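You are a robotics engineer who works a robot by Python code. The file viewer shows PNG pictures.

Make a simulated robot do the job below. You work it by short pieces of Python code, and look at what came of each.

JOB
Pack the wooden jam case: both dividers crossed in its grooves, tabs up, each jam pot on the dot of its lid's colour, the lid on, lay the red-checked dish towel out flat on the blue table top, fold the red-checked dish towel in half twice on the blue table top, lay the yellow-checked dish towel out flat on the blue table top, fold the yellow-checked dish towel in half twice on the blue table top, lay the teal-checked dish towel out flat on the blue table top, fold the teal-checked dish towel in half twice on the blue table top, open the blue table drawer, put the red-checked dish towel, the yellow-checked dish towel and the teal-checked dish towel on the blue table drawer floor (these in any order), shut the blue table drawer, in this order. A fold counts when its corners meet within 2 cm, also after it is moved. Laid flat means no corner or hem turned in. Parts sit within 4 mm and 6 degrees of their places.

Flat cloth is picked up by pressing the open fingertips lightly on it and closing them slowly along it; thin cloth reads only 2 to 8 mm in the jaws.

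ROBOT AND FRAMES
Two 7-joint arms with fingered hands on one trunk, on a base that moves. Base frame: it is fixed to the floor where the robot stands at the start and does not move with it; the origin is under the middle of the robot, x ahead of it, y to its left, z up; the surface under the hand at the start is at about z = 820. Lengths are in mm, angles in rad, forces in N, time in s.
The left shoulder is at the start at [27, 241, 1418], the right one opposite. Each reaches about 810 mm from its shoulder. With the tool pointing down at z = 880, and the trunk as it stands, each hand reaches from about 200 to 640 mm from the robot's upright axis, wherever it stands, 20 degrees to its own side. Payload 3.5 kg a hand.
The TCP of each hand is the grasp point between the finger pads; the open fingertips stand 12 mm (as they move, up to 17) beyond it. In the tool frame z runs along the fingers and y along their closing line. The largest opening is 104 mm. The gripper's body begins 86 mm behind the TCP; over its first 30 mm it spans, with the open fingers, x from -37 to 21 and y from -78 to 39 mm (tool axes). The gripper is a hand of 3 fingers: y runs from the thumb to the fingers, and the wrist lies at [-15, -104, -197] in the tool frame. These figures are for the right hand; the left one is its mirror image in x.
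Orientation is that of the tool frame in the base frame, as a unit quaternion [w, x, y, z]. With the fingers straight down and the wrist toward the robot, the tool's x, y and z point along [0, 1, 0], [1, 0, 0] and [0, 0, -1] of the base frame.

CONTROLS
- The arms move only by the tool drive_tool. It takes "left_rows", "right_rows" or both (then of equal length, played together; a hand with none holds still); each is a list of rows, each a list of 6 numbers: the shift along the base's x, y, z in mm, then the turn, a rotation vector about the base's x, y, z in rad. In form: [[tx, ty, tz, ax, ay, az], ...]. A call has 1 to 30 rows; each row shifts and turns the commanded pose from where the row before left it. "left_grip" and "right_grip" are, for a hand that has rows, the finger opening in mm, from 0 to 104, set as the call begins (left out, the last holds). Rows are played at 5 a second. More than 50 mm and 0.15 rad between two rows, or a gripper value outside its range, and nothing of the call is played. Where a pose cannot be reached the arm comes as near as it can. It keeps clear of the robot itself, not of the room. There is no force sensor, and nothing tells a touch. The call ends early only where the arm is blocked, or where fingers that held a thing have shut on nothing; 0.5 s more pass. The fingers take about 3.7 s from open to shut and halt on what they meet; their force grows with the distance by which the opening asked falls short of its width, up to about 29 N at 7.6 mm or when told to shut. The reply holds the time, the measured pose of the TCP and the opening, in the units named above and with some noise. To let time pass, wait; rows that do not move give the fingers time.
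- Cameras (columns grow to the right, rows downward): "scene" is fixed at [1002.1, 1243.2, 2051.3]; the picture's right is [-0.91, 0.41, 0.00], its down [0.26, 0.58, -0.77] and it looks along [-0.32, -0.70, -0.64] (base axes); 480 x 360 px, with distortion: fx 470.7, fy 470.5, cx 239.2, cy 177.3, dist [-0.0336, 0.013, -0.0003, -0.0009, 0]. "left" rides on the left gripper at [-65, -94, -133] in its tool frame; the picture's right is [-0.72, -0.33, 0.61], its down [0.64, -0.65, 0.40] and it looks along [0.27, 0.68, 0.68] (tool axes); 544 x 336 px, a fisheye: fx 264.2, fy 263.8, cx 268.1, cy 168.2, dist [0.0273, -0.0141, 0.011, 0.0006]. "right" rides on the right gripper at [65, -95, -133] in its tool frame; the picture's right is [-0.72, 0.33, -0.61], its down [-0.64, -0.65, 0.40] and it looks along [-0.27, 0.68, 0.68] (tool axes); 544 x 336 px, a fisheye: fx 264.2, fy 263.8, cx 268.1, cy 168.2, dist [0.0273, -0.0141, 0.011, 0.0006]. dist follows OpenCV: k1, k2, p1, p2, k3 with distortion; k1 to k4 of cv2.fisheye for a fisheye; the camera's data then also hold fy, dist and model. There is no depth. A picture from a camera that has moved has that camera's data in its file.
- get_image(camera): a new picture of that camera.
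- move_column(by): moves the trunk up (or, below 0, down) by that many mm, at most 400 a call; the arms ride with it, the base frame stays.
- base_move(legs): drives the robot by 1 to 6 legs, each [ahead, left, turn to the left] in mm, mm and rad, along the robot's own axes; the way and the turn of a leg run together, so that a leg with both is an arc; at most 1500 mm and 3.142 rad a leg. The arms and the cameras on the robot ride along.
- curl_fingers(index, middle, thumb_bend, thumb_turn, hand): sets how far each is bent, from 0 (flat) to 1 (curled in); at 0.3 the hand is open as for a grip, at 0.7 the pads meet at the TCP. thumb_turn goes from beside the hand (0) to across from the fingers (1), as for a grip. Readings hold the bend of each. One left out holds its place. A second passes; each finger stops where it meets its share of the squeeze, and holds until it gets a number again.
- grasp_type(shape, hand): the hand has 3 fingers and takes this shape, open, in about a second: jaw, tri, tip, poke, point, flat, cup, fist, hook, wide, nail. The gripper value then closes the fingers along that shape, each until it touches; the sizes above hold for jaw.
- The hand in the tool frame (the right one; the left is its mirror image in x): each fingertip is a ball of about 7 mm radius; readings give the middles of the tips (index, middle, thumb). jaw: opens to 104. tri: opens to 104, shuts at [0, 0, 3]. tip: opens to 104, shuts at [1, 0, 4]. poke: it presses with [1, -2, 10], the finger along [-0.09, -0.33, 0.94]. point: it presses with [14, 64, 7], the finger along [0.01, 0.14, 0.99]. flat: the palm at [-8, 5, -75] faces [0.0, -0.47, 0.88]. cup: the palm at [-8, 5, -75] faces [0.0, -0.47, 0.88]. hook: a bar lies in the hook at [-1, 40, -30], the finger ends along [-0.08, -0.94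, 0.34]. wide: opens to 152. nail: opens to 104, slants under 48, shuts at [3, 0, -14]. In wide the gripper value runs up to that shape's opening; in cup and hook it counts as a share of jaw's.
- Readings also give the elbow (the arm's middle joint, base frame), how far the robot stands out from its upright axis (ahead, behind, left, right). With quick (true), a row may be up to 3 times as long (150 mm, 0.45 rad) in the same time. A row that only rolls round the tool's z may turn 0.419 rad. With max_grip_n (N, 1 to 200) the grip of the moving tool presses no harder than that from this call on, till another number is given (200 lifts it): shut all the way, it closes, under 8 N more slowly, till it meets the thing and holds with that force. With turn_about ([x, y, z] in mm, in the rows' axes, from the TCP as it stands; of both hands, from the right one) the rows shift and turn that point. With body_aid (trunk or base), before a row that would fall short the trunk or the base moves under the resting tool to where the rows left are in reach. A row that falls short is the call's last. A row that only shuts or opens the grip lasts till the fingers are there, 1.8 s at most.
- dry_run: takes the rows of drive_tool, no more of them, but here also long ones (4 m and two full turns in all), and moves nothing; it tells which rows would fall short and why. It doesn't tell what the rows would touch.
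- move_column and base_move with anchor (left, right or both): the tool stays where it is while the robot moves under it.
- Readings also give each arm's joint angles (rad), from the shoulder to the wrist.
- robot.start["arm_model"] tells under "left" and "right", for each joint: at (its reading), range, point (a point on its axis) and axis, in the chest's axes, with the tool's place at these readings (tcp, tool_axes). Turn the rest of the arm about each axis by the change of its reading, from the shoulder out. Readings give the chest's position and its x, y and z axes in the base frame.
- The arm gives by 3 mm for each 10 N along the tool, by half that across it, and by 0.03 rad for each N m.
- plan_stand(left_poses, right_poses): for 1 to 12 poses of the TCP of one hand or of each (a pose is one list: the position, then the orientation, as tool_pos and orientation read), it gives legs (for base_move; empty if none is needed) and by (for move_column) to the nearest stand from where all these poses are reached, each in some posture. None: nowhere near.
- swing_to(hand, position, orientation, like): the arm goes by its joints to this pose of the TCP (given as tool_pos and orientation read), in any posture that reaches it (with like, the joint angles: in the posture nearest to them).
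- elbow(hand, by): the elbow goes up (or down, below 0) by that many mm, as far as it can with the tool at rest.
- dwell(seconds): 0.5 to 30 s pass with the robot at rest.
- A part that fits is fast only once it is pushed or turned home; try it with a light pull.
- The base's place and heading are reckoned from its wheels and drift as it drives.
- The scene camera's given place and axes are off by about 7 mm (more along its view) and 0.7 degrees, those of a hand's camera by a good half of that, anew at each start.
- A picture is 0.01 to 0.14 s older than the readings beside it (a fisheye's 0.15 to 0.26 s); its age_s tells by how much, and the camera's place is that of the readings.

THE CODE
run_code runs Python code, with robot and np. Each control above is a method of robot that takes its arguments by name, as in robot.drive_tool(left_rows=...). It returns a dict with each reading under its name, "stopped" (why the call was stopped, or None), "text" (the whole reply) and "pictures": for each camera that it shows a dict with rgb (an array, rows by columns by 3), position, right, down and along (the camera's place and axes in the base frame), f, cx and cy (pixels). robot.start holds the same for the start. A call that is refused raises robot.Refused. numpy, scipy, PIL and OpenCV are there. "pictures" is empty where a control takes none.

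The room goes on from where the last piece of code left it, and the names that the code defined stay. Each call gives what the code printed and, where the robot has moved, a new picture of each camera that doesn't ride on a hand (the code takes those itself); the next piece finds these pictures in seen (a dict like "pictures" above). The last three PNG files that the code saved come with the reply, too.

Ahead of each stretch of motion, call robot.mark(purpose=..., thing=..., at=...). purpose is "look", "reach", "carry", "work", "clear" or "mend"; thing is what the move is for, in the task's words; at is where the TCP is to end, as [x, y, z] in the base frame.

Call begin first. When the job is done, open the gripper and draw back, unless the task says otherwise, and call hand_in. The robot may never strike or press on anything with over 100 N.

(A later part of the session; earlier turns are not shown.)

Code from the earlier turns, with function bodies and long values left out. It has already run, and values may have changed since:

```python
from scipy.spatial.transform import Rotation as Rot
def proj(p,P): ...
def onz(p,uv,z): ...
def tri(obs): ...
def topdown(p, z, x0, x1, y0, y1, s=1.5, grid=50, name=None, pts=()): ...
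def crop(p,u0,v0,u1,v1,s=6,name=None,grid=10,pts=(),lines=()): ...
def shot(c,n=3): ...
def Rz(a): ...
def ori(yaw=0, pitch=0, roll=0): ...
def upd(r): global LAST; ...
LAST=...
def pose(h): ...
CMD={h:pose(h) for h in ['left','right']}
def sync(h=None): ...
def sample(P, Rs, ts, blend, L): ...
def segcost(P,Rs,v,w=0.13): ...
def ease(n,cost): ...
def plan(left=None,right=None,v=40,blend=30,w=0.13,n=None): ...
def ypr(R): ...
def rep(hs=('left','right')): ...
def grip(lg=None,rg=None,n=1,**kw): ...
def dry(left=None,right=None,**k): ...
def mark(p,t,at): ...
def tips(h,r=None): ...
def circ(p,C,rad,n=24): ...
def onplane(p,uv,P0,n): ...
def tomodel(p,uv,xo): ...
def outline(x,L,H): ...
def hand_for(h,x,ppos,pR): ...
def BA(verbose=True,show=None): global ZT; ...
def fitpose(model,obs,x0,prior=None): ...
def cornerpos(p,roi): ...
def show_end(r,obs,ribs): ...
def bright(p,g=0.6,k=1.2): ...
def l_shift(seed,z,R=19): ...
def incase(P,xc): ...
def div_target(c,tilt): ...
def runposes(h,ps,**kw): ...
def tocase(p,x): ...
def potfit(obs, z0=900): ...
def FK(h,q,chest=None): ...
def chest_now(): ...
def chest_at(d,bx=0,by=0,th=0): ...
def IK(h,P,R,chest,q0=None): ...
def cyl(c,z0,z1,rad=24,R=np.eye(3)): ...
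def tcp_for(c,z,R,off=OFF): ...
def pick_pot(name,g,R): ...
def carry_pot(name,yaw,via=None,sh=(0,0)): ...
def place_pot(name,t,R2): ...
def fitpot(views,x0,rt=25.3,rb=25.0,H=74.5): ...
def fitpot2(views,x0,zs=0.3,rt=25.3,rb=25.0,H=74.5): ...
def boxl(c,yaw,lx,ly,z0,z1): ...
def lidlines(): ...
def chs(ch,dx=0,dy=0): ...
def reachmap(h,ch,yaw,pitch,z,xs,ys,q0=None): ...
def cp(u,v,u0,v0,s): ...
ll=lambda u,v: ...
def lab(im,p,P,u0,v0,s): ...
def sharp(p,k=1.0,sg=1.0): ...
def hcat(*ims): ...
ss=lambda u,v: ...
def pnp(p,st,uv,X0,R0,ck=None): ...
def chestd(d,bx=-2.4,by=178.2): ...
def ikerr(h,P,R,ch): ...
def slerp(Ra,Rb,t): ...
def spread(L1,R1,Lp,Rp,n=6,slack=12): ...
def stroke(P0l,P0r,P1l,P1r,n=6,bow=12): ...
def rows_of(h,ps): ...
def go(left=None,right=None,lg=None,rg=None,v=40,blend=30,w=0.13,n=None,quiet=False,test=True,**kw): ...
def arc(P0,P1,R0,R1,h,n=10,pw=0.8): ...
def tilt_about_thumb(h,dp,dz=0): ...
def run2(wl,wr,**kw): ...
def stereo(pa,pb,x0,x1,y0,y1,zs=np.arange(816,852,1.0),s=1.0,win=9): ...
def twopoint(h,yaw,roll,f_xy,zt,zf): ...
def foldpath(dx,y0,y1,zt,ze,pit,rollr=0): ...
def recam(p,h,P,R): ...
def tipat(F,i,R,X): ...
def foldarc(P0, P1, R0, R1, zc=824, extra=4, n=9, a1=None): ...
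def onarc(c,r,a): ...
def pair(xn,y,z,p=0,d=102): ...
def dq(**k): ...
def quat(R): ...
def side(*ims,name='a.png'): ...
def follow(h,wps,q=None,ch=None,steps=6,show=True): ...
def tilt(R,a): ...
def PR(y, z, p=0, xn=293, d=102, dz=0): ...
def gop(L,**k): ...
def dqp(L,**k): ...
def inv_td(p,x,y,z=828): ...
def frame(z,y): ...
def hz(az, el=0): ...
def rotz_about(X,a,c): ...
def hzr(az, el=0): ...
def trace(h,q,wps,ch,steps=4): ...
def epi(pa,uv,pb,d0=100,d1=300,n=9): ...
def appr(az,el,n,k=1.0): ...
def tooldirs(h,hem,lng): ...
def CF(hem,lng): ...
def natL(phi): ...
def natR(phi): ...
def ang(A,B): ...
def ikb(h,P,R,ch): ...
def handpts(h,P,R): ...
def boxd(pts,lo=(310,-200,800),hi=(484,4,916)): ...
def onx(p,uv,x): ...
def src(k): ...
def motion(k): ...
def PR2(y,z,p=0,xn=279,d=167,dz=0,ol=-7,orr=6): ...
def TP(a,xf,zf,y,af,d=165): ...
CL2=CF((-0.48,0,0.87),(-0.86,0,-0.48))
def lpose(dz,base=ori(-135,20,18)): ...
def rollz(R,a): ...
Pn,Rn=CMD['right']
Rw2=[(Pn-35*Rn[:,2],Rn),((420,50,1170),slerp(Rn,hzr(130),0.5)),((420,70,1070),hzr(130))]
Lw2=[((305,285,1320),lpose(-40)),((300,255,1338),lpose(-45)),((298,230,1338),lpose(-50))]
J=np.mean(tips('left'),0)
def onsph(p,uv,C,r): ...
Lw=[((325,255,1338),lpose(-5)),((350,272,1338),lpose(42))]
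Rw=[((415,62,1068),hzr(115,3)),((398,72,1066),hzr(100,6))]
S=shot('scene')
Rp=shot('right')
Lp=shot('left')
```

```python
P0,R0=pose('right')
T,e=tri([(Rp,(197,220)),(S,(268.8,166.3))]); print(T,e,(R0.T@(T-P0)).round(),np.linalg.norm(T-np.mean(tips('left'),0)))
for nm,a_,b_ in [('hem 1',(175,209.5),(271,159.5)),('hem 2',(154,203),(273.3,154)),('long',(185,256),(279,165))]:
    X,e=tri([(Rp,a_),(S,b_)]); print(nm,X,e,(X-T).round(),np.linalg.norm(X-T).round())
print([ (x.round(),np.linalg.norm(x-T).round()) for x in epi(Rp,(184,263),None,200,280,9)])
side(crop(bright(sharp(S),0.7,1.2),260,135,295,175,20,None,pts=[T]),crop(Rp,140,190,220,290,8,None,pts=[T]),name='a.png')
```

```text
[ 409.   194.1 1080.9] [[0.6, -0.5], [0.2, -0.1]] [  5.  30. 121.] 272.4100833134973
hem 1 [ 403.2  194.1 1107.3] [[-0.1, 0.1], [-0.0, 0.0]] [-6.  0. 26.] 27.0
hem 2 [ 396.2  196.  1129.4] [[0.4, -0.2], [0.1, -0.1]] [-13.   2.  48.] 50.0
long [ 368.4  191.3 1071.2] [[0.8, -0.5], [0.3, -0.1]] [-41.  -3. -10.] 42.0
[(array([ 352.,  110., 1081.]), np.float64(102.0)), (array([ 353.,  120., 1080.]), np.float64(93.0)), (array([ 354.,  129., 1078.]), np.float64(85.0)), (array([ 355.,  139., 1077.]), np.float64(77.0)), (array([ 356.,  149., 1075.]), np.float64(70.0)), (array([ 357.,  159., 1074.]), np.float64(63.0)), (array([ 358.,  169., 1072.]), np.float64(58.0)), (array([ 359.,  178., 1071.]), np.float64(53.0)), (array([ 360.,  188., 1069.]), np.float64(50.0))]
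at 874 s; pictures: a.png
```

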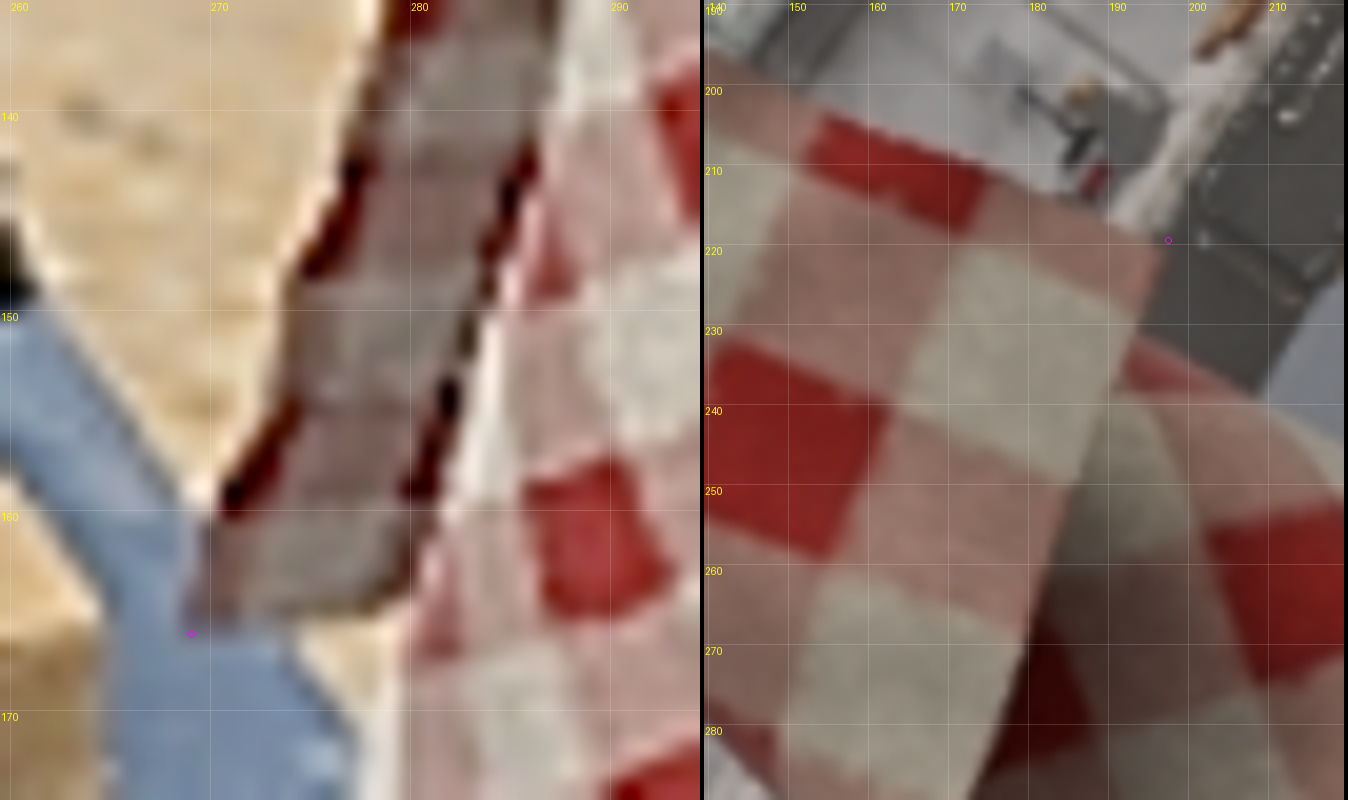

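```python
Lw=[((372,262,1338),lpose(-13))]
Rw=[((396,95,1064),hzr(123,12))]
print(dq(left=Lw,right=Rw,v=22))
mark('mend','red-checked dish towel',Rw[-1][0])
go(left=Lw,right=Rw,v=16,w=0.06,quiet=True)
upd(robot.dwell(seconds=5))
S=shot('scene');Rp=shot('right')
side(crop(bright(sharp(S),0.7,1.2),250,120,320,200,10,None),crop(Rp,120,140,300,320,5,None),name='a.png')
```

```text
every row is in reach
at 884 s; pictures: scene, a.png
```

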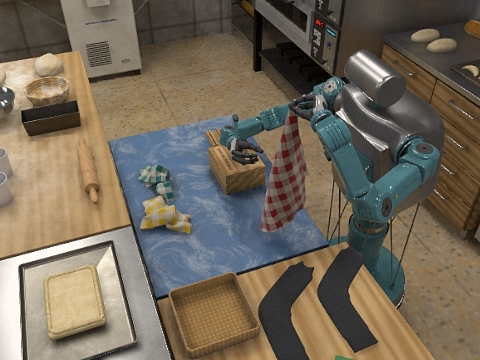

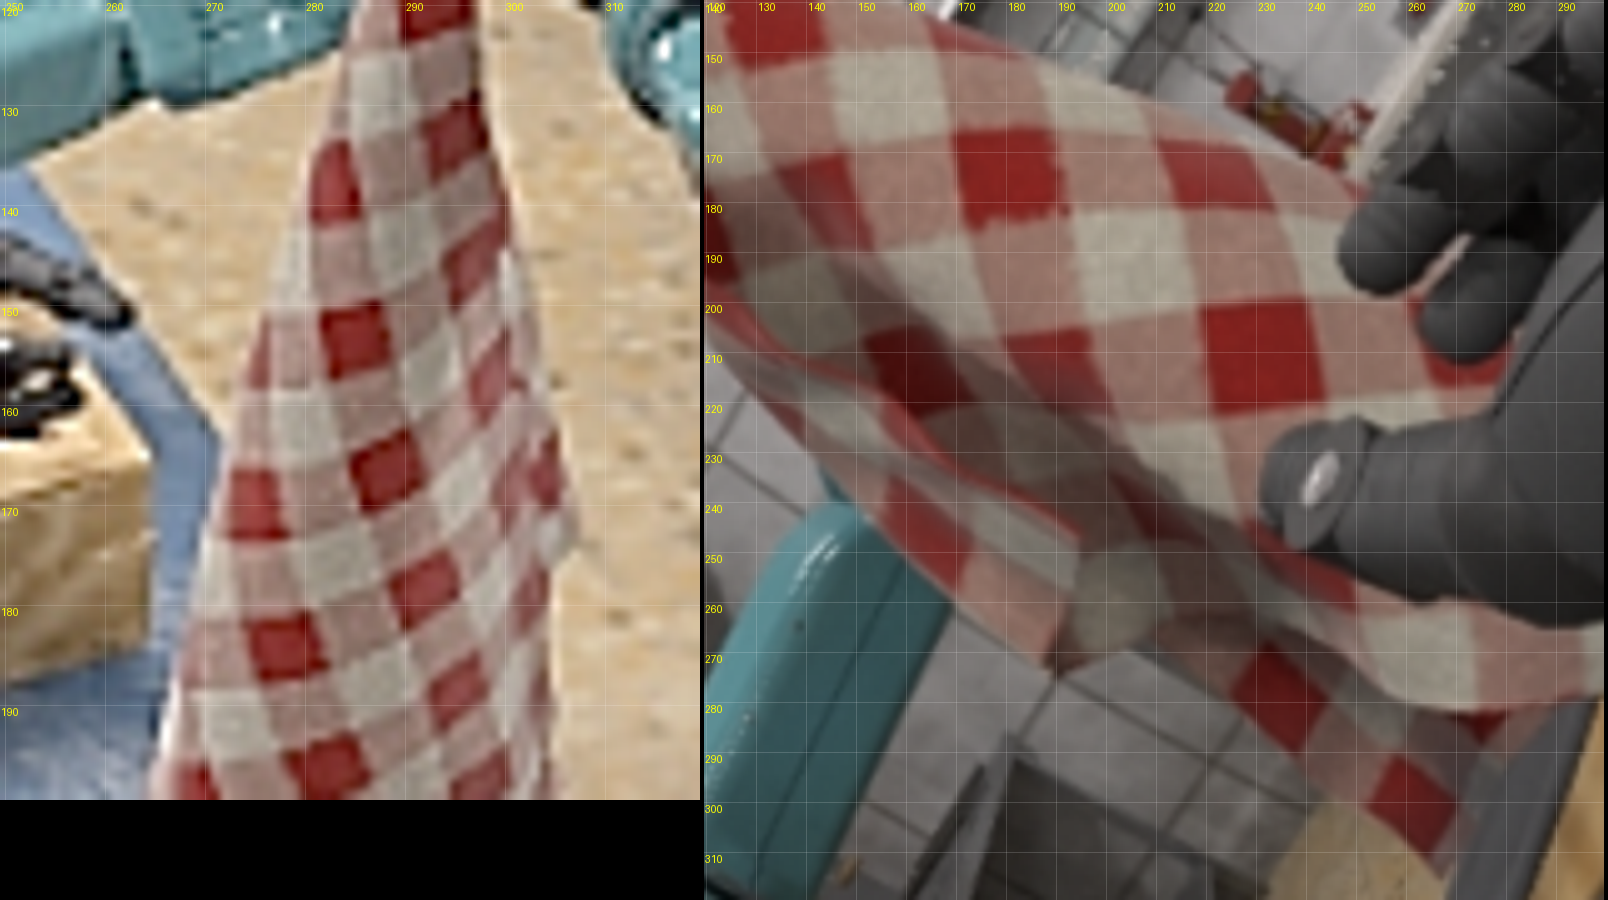

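```python
RA=Rp; J=np.mean(tips('left'),0)
pred=J+Rz(-55)@(T-np.array([352.6,271.9,1336.5])); print('pred',pred.round(),np.round(proj(RA,pred)))
E=epi(RA,(194.5,246.5),None,150,300,151); Tn=min(E,key=lambda x:np.linalg.norm(x-pred)); print(Tn.round(),np.linalg.norm(Tn-J),onsph(RA,(194.5,246.5),J,272.4))
P0,R0=CMD['right']; print((R0.T@(Tn-pose('right')[0])).round())
G1=Tn-38*R0[:,2]-(pose('right')[0]-P0)
mark('mend','red-checked dish towel',G1)
go(right=[(G1,R0)],v=14)
upd(robot.dwell(seconds=0.6))
Rp=shot('right',n=5)
side(crop(bright(RA,0.7,1.2),150,200,230,290,9,None),crop(bright(Rp,0.7,1.2),190,170,290,270,8,None,pts=[Tn]),name='a.png')
```

```text
pred [ 345.  169. 1081.] [196. 244.]
[ 341.  168. 1081.] 273.69437454950963 [array([ 340.,  173., 1081.]), array([ 313.,  295., 1074.])]
[ 0. -8. 96.]
t 885.1 rows 6 stopped None
right [ 361.3  136.7 1073.3] [ 33.2  -0.1 102. ] w 22.7 err [ 2.8 -1.  -2.9] [-0.1  0.1  0.2] q [0.89, 0.67, -0.68, 1.76, 2.44, -0.8, 0.41] elb [154.0, -233.0, 947.0]
at 886 s; pictures: scene, a.png
```

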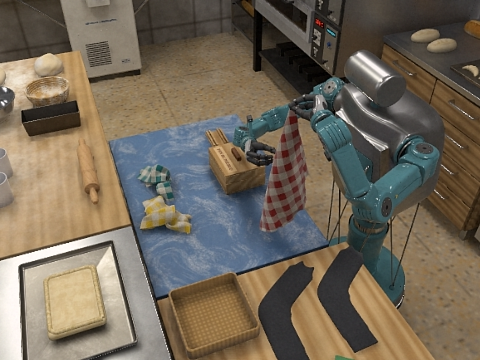

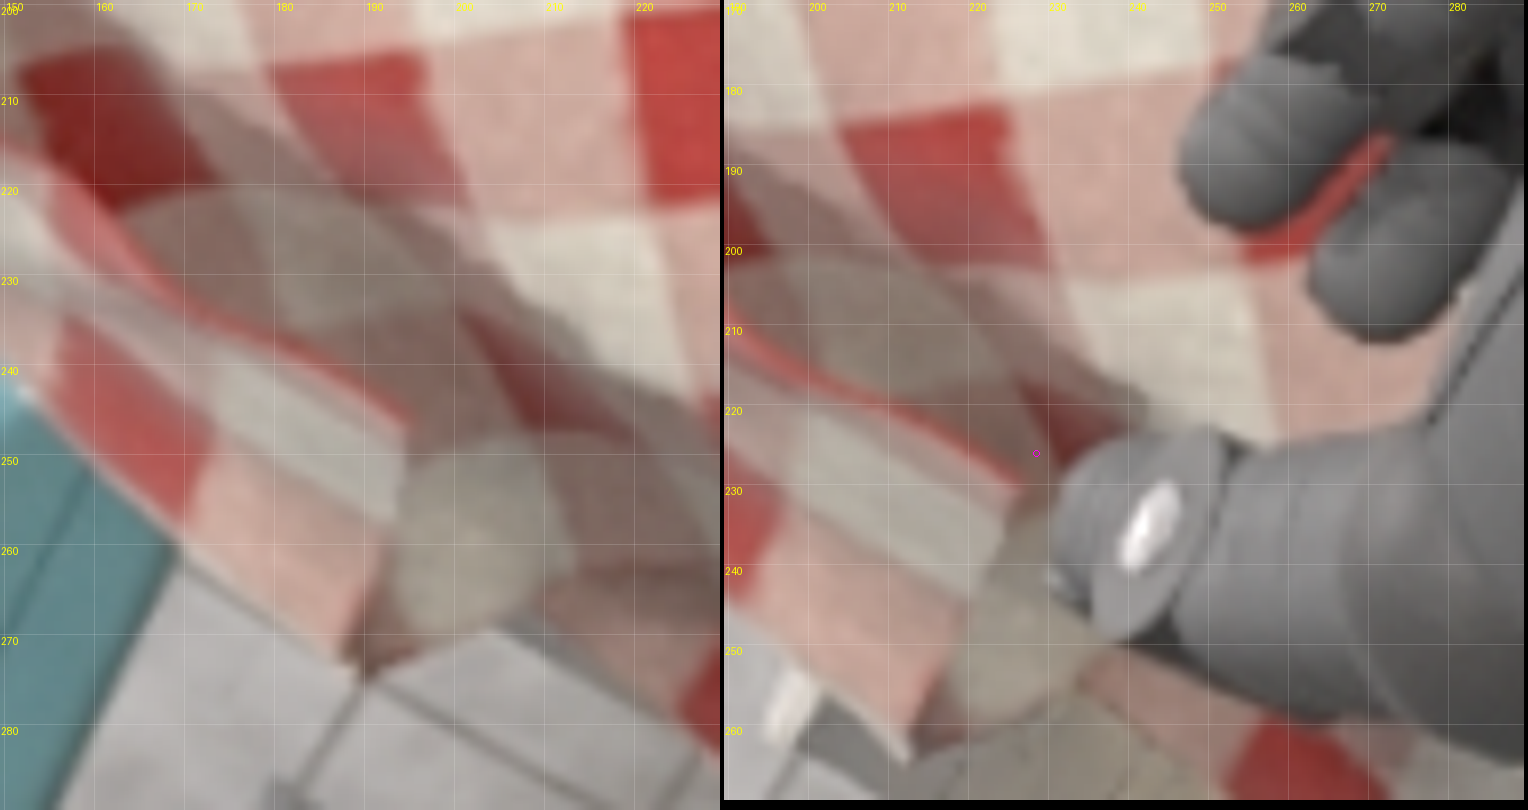

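```python
P0,R0=pose('right')
for nm,a_,b_ in [('tip',(195,246.5),(226.7,230.5)),('long 1',(192.5,259.5),(220.7,244.5)),('long 2',(187,272),(212.3,264.7)),('hem1',(173,235),(199.5,216.5))]:
    X,e=tri([(RA,a_),(Rp,b_)]); print(nm,X,e,(R0.T@(X-P0)).round(1))
```

```text
tip [ 335.8  192.  1078.8] [[0.5, 0.9], [-0.6, -1.1]] [-7.2  8.9 60.3]
long 1 [ 319.7  203.8 1074. ] [[-0.1, -0.1], [0.1, 0.1]] [-15.8   1.9  77.6]
long 2 [ 293.4  231.6 1067.9] [[0.5, 1.5], [-0.6, -1.8]] [-29.6  -4.9 113.2]
hem1 [ 332.5  198.7 1104.9] [[0.3, 0.5], [-0.4, -0.5]] [16.8  9.7 73. ]
at 886 s; pictures: none, as the robot has not moved
```

```python
RB=Rp; P0,R0=CMD['right']
G1=P0+R0@np.array([-3,6,42.])
go(right=[(G1,R0)],v=12)
upd(robot.dwell(seconds=0.6))
Rp=shot('right',n=5);Lp=shot('left',n=2)
side(crop(bright(Rp,0.7,1.2),200,170,300,270,9,None,pts=[(335.8,192,1078.8)]),crop(Lp,400,0,544,200,4,None,pts=[(335.8,192,1078.8)]),name='a.png')
```

```text
t 887.0 rows 5 stopped None
right [ 344.3  174.9 1079.4] [ 33.2  -0.1 102. ] w 22.7 err [ 3.5 -1.  -2.6] [-0.1  0.1  0.2] q [0.91, 0.63, -0.74, 1.85, 2.35, -0.67, 0.48] elb [162.0, -222.0, 945.0]
at 888 s; pictures: scene, a.png
```

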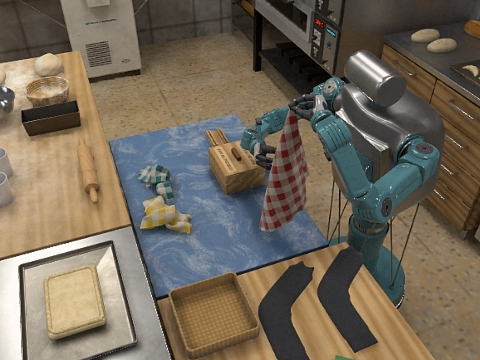

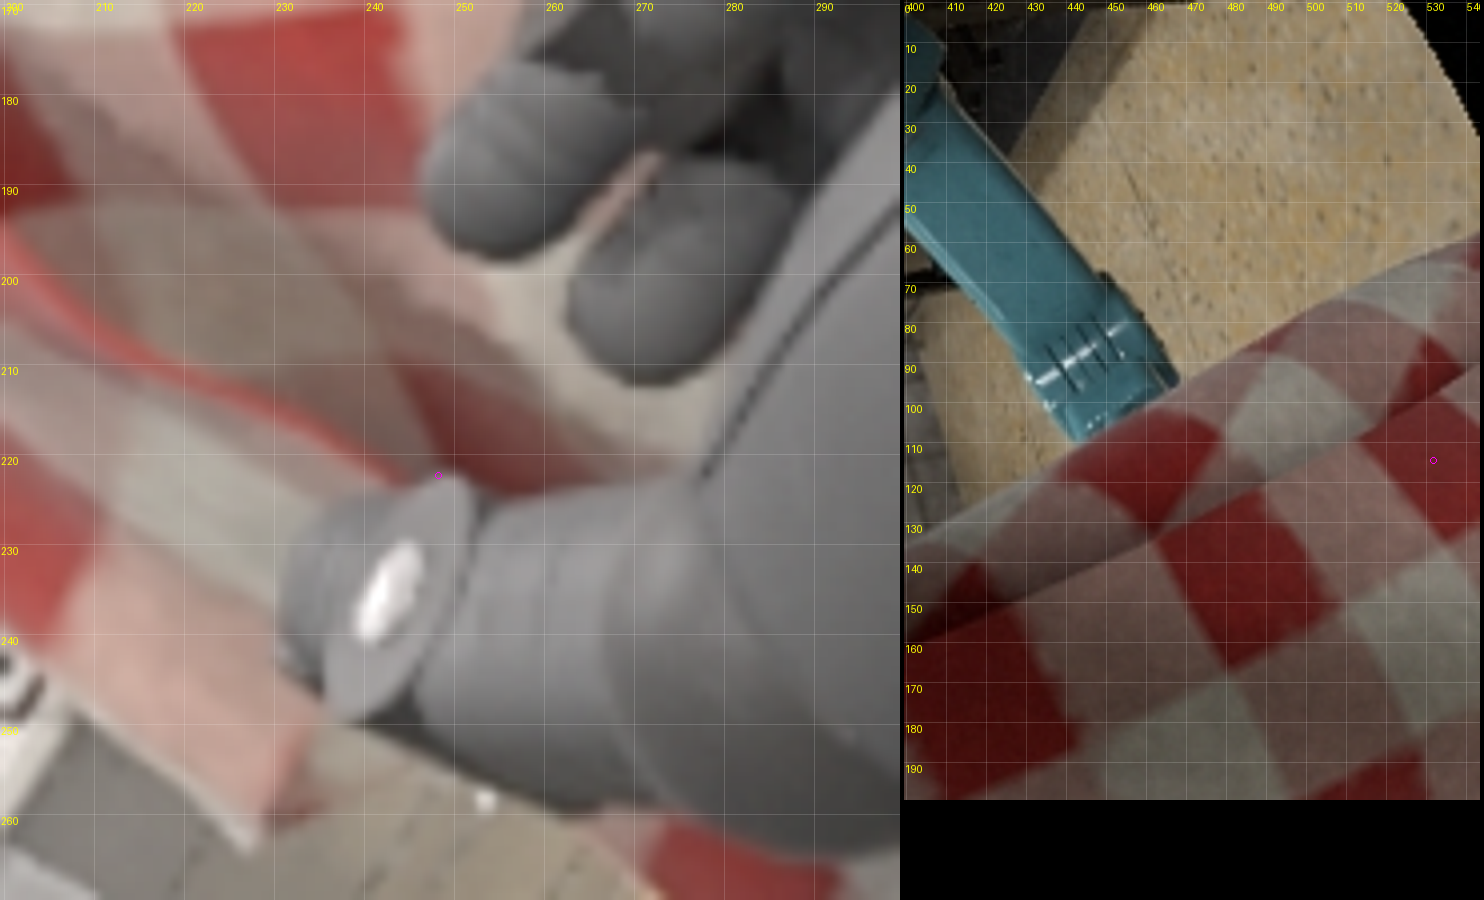

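```python
P0,R0=pose('right')
H1,e=tri([(RA,(173,235)),(RB,(199.5,216.5)),(Rp,(217,209.8))]); print(H1,e,(R0.T@(H1-P0)).round(1))
X,e=tri([(RA,(187,272)),(RB,(212.3,264.7)),(Rp,(227,264.5))]); print(X,e,(R0.T@(X-P0)).round(1))
X,e=tri([(RA,(169.5,257.5)),(RB,(193,244)),(Rp,(206.5,241))]); print(X,e,(R0.T@(X-P0)).round(1))
for d in (-10,0,10):
    E=epi(RA,(195,246.5),None,150,320,171); x=min(E,key=lambda x:np.linalg.norm(x-np.array([335.8,192+d,1078.8]))); print(x.round(),(R0.T@(x-P0)).round(),np.round(proj(RB,x),1),np.round(proj(Rp,x),1),np.linalg.norm(x-H1).round(1))
```

```text
[ 331.9  199.5 1104.3] [[0.7, 1.1], [-0.0, 0.3], [-1.0, -2.0]] [18.5  3.1 32.2]
[ 291.6  236.  1067.2] [[0.6, 1.9], [-0.8, -1.2], [0.0, -1.2]] [-28.8 -10.6  75.9]
[ 303.8  215.5 1095.8] [[0.3, 0.4], [-0.3, -0.0], [0.0, -0.5]] [  4.2 -11.7  58.5]
[ 338.  183. 1080.] [-1. -1. 10.] [226.9 227.5] [250.3 219.7] 30.1
[ 336.  192. 1080.] [-4.  3. 19.] [225.5 228.4] [247.6 221.1] 26.0
[ 334.  202. 1079.] [-6.  6. 28.] [224.3 229.1] [245.1 222.3] 25.4
at 888 s; pictures: none, as the robot has not moved
```

```python
P0,R0=CMD['right']
G=P0+R0@np.array([-1,0.5,28.])
mark('mend','red-checked dish towel',G)
go(right=[(G,R0)],v=9,quiet=True)
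R1_=shot('right',n=2)
grip(rg=0,n=5,max_grip_n=26)
Rp=shot('right',n=4)
side(crop(bright(R1_,0.7,1.2),190,165,300,275,7,None),crop(bright(Rp,0.7,1.2),190,165,300,275,7,None),name='a.png')
```

```text
t 891.9 stopped None [('right', 0.0, [329.5, 197.9, 1084.2])]
at 893 s; pictures: scene, a.png
```

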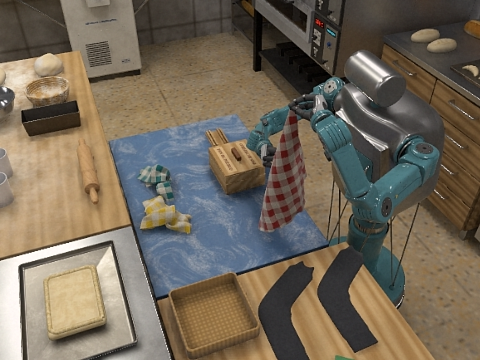

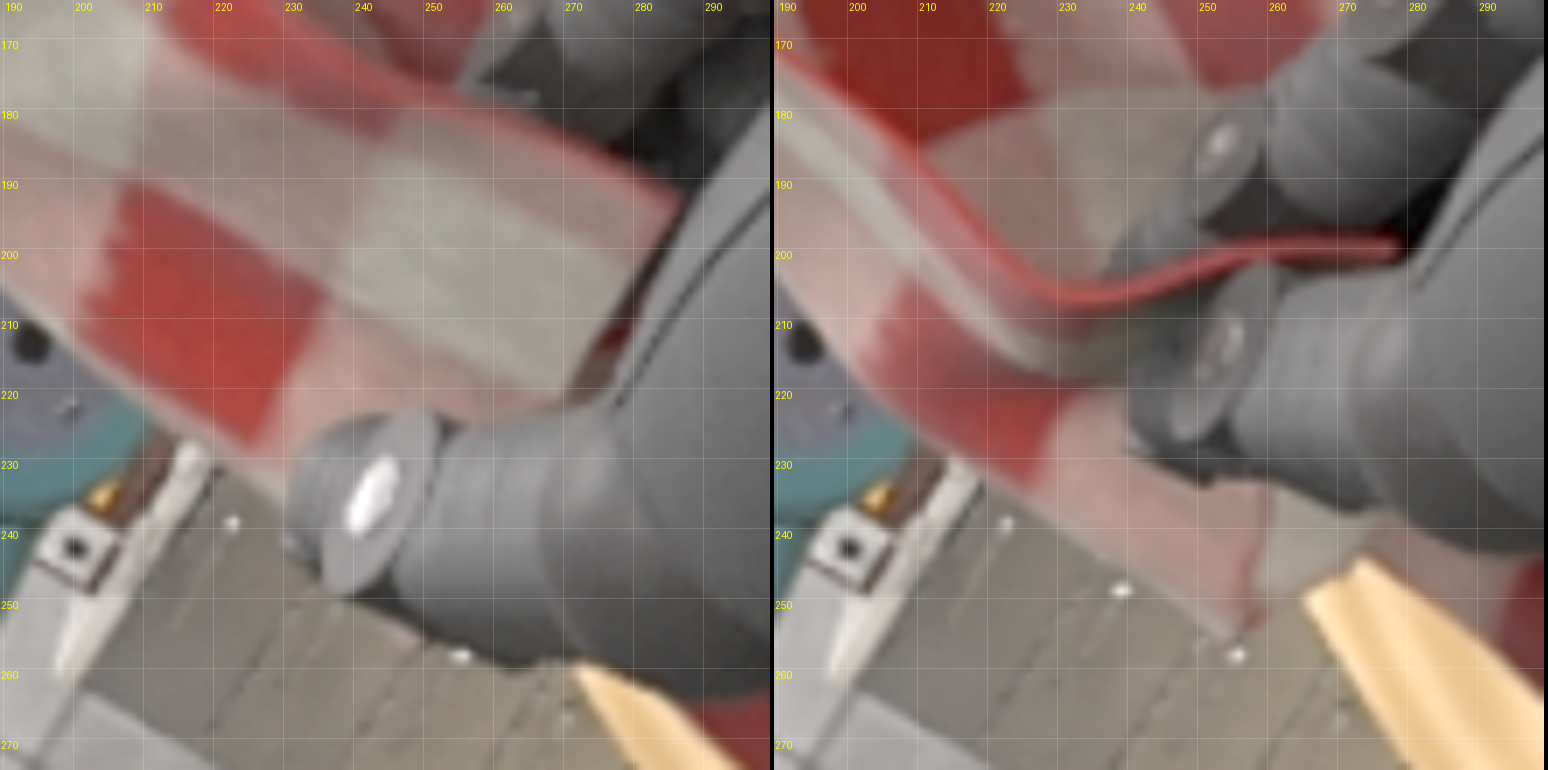

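```python
CL=CL2; CR=CF((0.88,0,0.47),(-0.47,0,0.88))
ch=chest_now()
cands=[(y,p,r) for y in (-50,-70,-90,-110,-130) for p in (15,30,45,60,75) for r in (0,20,40,60)]
for P,phi,zmin in [((520,343,1245),0,0),((420,343,1190),-15,0),((235,343,1005),0,0),((420,330,885),50,850),((497,320,836),70,840)]:
    res=[]
    for c in sorted(cands,key=lambda c:ang(ori(*c),natL(phi)))[:60]:
        R=ori(*c); hp=handpts('left',P,R)
        if hp[np.linalg.norm(hp-P,axis=1)>40][:,2].min()<zmin: continue
        e,q=ikb('left',P,R,ch)
        if e<1: res.append((round(ang(R,natL(phi))),c))
        if len(res)>=5: break
    print(P,res)
print(LAST['left_joint angles'],[round(ang(CMD['left'][1],ori(*c))) for c in [(-90,60,40),(-110,45,60)]])
```

```text
(520, 343, 1245) [(71, (-130, 30, 60)), (72, (-130, 15, 60)), (72, (-130, 45, 60)), (76, (-130, 60, 60)), (80, (-110, 45, 60))]
(420, 343, 1190) [(81, (-130, 15, 60)), (82, (-130, 30, 60)), (85, (-130, 45, 60)), (90, (-130, 60, 60)), (92, (-110, 30, 60))]
(235, 343, 1005) [(71, (-130, 30, 60)), (72, (-130, 15, 60)), (72, (-130, 45, 60)), (76, (-130, 60, 60)), (81, (-110, 60, 60))]
(420, 330, 885) [(61, (-130, 30, 40)), (62, (-110, 30, 40)), (62, (-90, 45, 20)), (63, (-110, 45, 20)), (68, (-70, 45, 20))]
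(497, 320, 836) [(65, (-90, 30, 20)), (67, (-110, 30, 20))]
[1.724, 0.419, -0.374, 1.361, 2.204, -1.449, -1.501] [58, 42]
at 893 s; pictures: none, as the robot has not moved
```

```python
RLh=ori(-120,35,55); RRh=ori(0,0,28)
Rl,Rr=CMD['left'][1],CMD['right'][1]
Lw=[((395,295,1328),slerp(Rl,RLh,0.35)),((425,332,1305),slerp(Rl,RLh,0.75)),((470,346,1275),RLh),((518,347,1252),RLh)]
Rw=[((372,135,1150),slerp(Rr,RRh,0.33)),((412,95,1230),slerp(Rr,RRh,0.72)),((470,78,1272),RRh),((518,75,1252),RRh)]
print(dq(left=Lw,right=Rw,v=22)); follow('left',Lw); follow('right',Rw)
rows,end=plan(Lw,Rw,20,30,0.1,None)
pl=CMD['left'][0]+np.cumsum(np.array(rows['left'])[:,:3],0); pr=CMD['right'][0]+np.cumsum(np.array(rows['right'])[:,:3],0)
D=np.linalg.norm(pl-pr,axis=1); print(D.round()); assert D.max()<275
mark('work','red-checked dish towel',Rw[-1][0])
go(left=Lw,right=Rw,v=20,w=0.1)
upd(robot.dwell(seconds=4))
S=shot('scene',n=4);Rp=shot('right');Lp=shot('left')
crop(Rp,0,0,544,336,2,'c.png');crop(Lp,0,0,544,336,2,'b.png');crop(S,160,70,320,280,5,'a.png',pts=[(520,64,840),(520,354,840)])
```

```text
every row is in reach
   [ 395.  295. 1328.] [ 1.69  0.5  -0.37  1.37  2.18 -1.41 -1.41] 0.0 [ 245.  558. 1129.]
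   [ 425.  332. 1305.] [ 1.63  0.6  -0.37  1.37  2.14 -1.36 -1.32] 0.0 [ 231.  582. 1116.]
   [ 470.  346. 1275.] [ 1.61  0.59 -0.4   1.27  2.09 -1.34 -1.34] 0.0 [ 232.  580. 1108.]
   [ 518.  347. 1252.] [ 1.66  0.5  -0.43  1.    2.07 -1.41 -1.53] 0.0 [ 246.  556. 1120.]
   [ 372.  135. 1150.] [ 1.46  0.88 -0.96  1.92  2.04 -0.72  1.01] 0.0 [ 183. -279. 1076.]
   [ 412.   95. 1230.] [ 2.    0.77 -1.08  1.67  1.79 -1.23  1.2 ] 0.0 [ 204. -252. 1190.]
   [ 470.   78. 1272.] [ 2.26  0.52 -1.23  1.27  1.61 -1.48  1.03] 0.0 [ 217. -186. 1262.]
   [ 518.   75. 1252.] [ 2.21  0.44 -1.25  1.08  1.58 -1.42  0.89] 0.0 [ 232. -164. 1253.]
[259. 251. 245. 241. 240. 239. 236. 236. 237. 240. 246. 250. 254. 258. 265. 269. 270. 271. 272.]
t 900.2 rows 19 stopped None
left [ 520.   347.1 1250.7] [-119.6   34.8   54.8] w 0.0 err [ 2.   0.1 -1.3] [0.2 0.  0.3] q [1.66, 0.51, -0.46, 1.0, 2.08, -1.4, -1.54] elb [246.0, 557.0, 1121.0]
right [ 521.2   74.2 1249. ] [ 0.  -0.  27.6] w 0.0 err [ 3.2 -0.8 -3. ] [-0.4  0.   0. ] q [2.21, 0.44, -1.26, 1.07, 1.58, -1.41, 0.88] elb [233.0, -163.0, 1253.0]
at 904 s; pictures: scene, c.png, b.png, a.png
```

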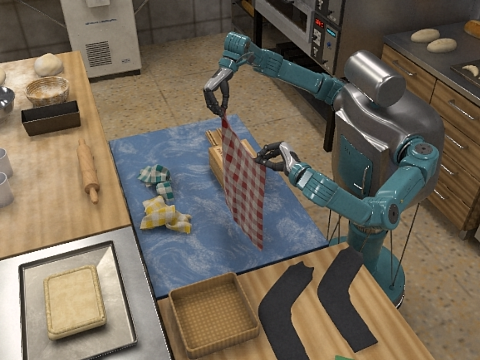

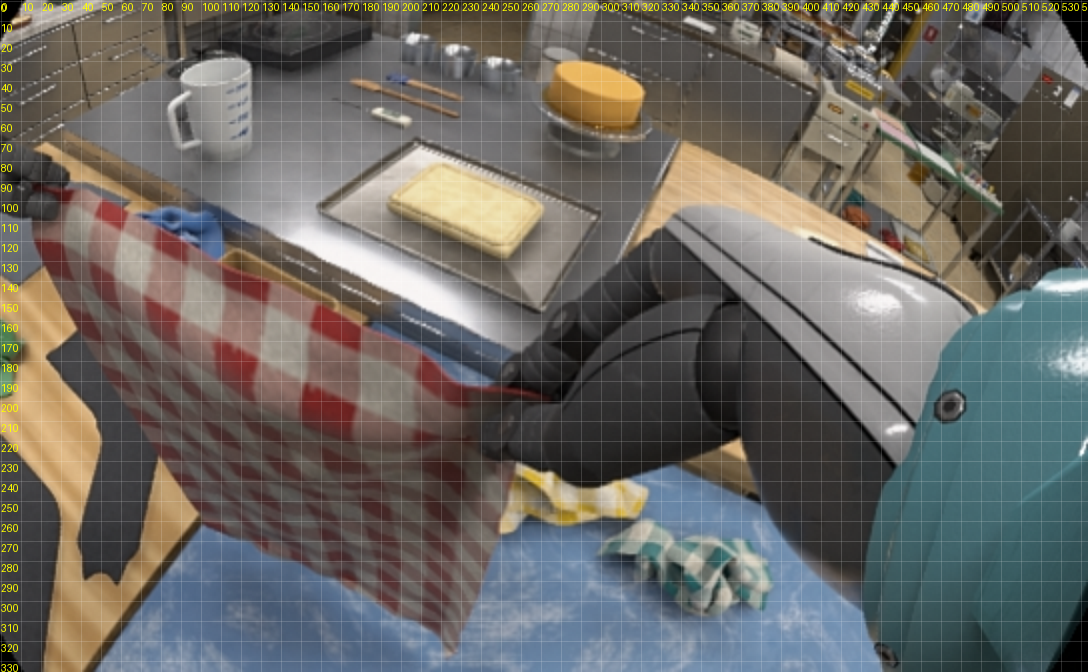

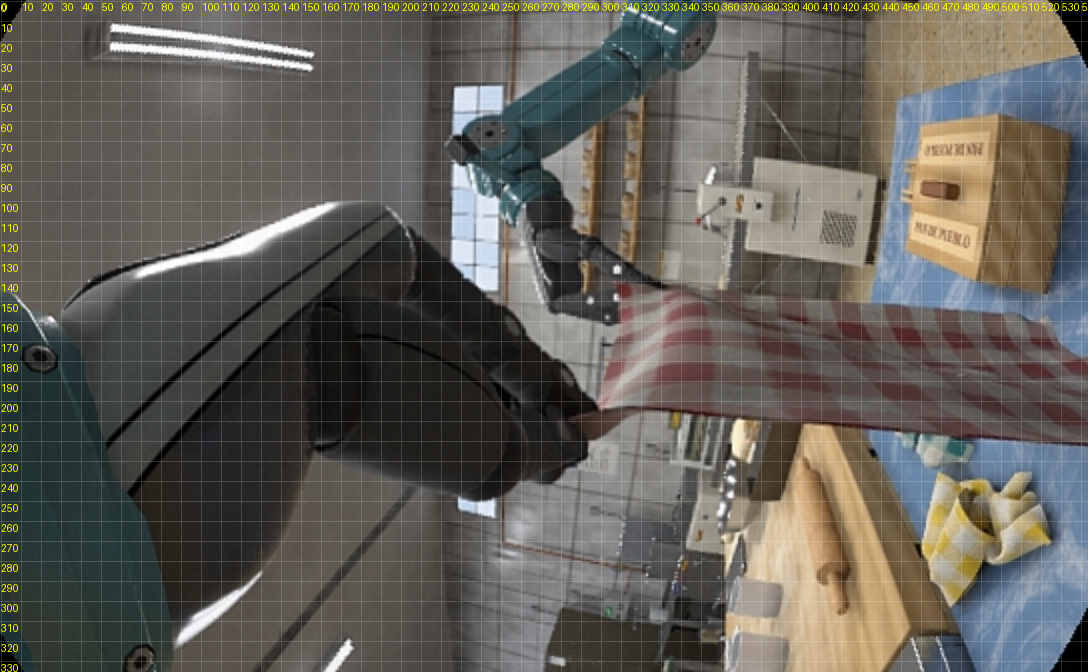

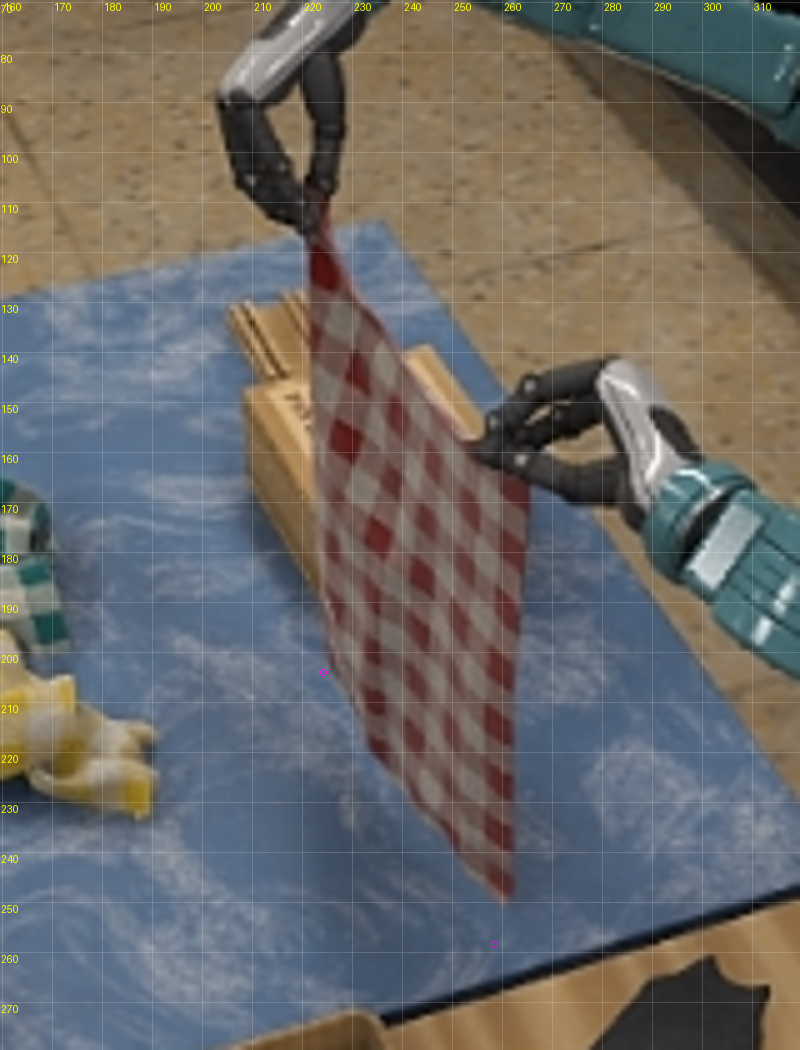

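```python
LW=[((516,347,1222),RLh),((425,347,1190),ori(-122,33,55)),((235,346,1004),ori(-125,30,52))]
RW=[((514,73,1218),RRh),((425,72,1186),ori(0,0,28)),((235,71,998),ori(0,-25,22))]
print(dq(left=LW,right=RW,v=16))
mark('work','red-checked dish towel',RW[-1][0])
go(left=LW,right=RW,v=16,blend=12)
S=shot('scene',n=4);Rp=shot('right',n=5)
topdown(Rp,819,270,540,10,380,4,name='b.png');topdown(S,819,220,560,20,400,3,name='a.png')
```

```text
every row is in reach
t 910.1 rows 27 stopped None
left [ 236.2  345.1 1003.4] [-124.9   30.    51.7] w 0.0 err [ 1.2 -0.9 -0.6] [ 0.1  0.2 -0.1] q [0.08, 0.89, 0.26, 2.36, 2.24, -1.13, -1.66] elb [-20.0, 659.0, 939.0]
right [237.8  69.3 996. ] [ -0.  -24.9  22. ] w 0.0 err [ 2.8 -1.7 -2. ] [-0.  -0.1  0. ] q [1.94, 0.96, -1.41, 2.44, 1.64, -1.36, 1.71] elb [171.0, -291.0, 1160.0]
at 910 s; pictures: scene, b.png, a.png
```

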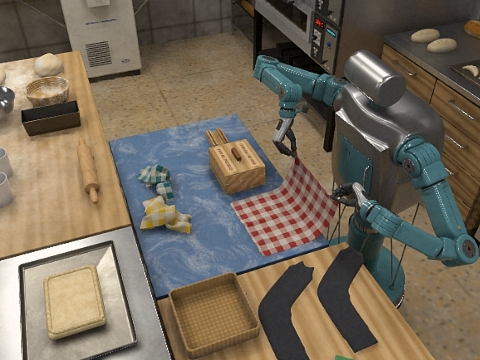

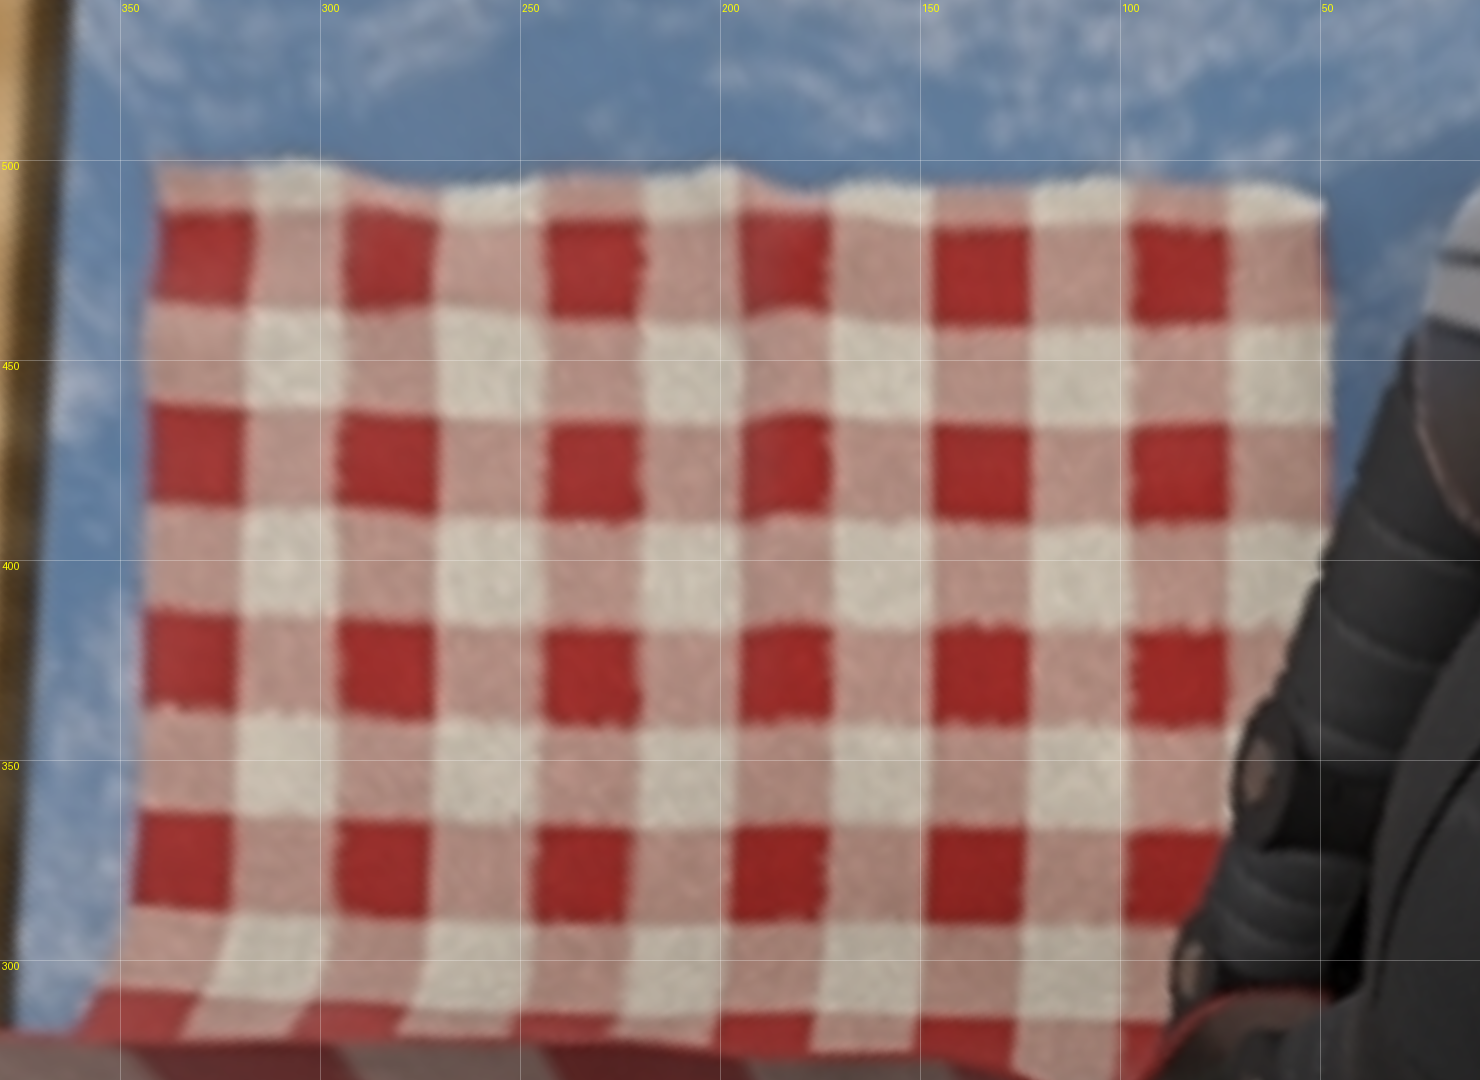

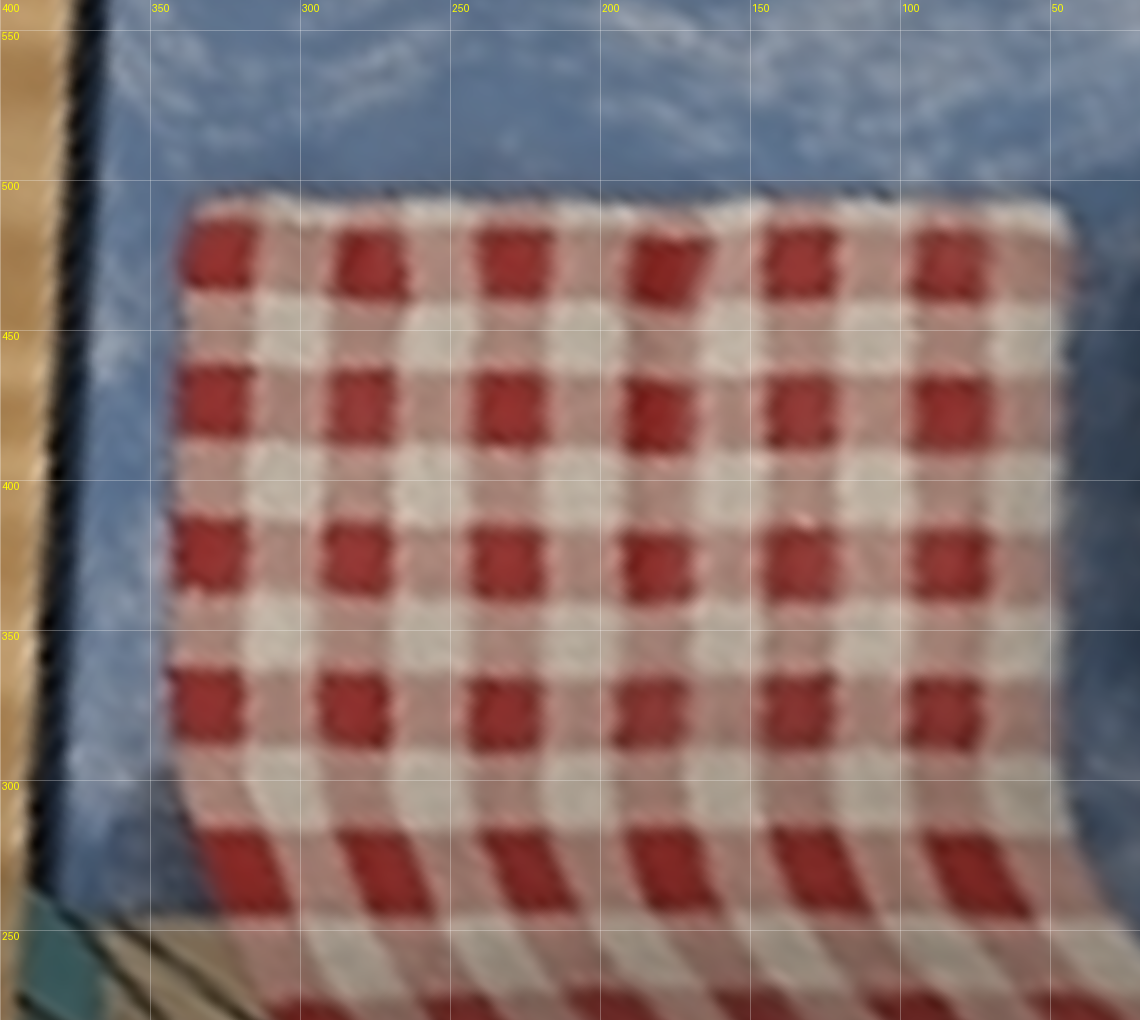

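```python
RLf=ori(-90,30,15); RRf=ori(-15,-42,0)
LW=[((330,342,948),ori(-112,32,42)),((422,337,884),ori(-98,33,26)),((477,334,846),RLf)]
RW=[((322,68,946),ori(-3,-30,8)),((412,62,884),ori(-10,-38,-4)),((466,59,846),RRf)]
print(dq(left=LW,right=RW,v=16)); follow('left',LW)
rows,end=plan(LW,RW,16,30,0.13,None)
P,R=CMD['right']; c=[]
for r_ in rows['right']:
    P=P+r_[:3]; R=Rot.from_rotvec(r_[3:]).as_matrix()@R; c.append(round(boxd(handpts('right',P,R))))
print(min(c)); assert min(c)>=10
```

```text
every row is in reach
   [330. 342. 948.] [ 0.38  0.85 -0.11  2.07  2.05 -1.07 -1.59] 0.0 [ 38. 644. 931.]
   [422. 337. 884.] [ 0.69  0.68 -0.37  1.63  1.91 -1.14 -1.5 ] 0.0 [111. 603. 924.]
   [477. 334. 846.] [ 0.9   0.55 -0.5   1.26  1.83 -1.22 -1.48] 0.0 [165. 566. 939.]
19
at 910 s; pictures: scene
```

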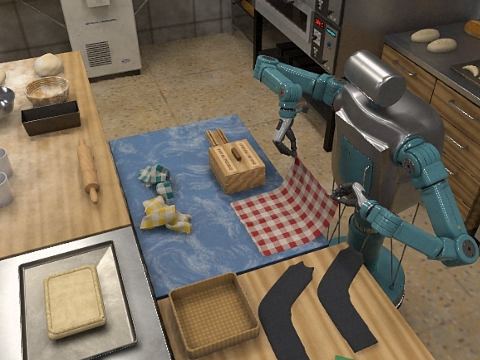

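```python
mark('work','red-checked dish towel',RW[-1][0])
go(left=LW,right=RW,v=16)
Rp=shot('right',n=5);Lp=shot('left',n=5)
side(topdown(Rp,823,280,530,20,340,3),topdown(Lp,823,280,530,200,380,3),name='a.png')
side(crop(bright(Lp,0.8,1.2),250,150,390,280,6,None),crop(bright(Rp,0.8,1.2),180,160,300,280,6,None),name='c.png')
```

```text
t 914.9 rows 20 stopped None
left [478.5 332.6 845.2] [-90.3  30.1  15. ] w 0.0 err [ 1.5 -1.4 -0.8] [-0.1  0.  -0.4] q [0.92, 0.55, -0.52, 1.24, 1.85, -1.22, -1.49] elb [167.0, 566.0, 941.0]
right [468.2  57.4 843.7] [-15.  -42.   -0.3] w 0.0 err [ 2.2 -1.6 -2.3] [-0.2  0.1  0.2] q [1.67, 0.25, -1.62, 0.87, 1.61, -1.51, 0.87] elb [276.0, -107.0, 1093.0]
at 915 s; pictures: scene, a.png, c.png
```

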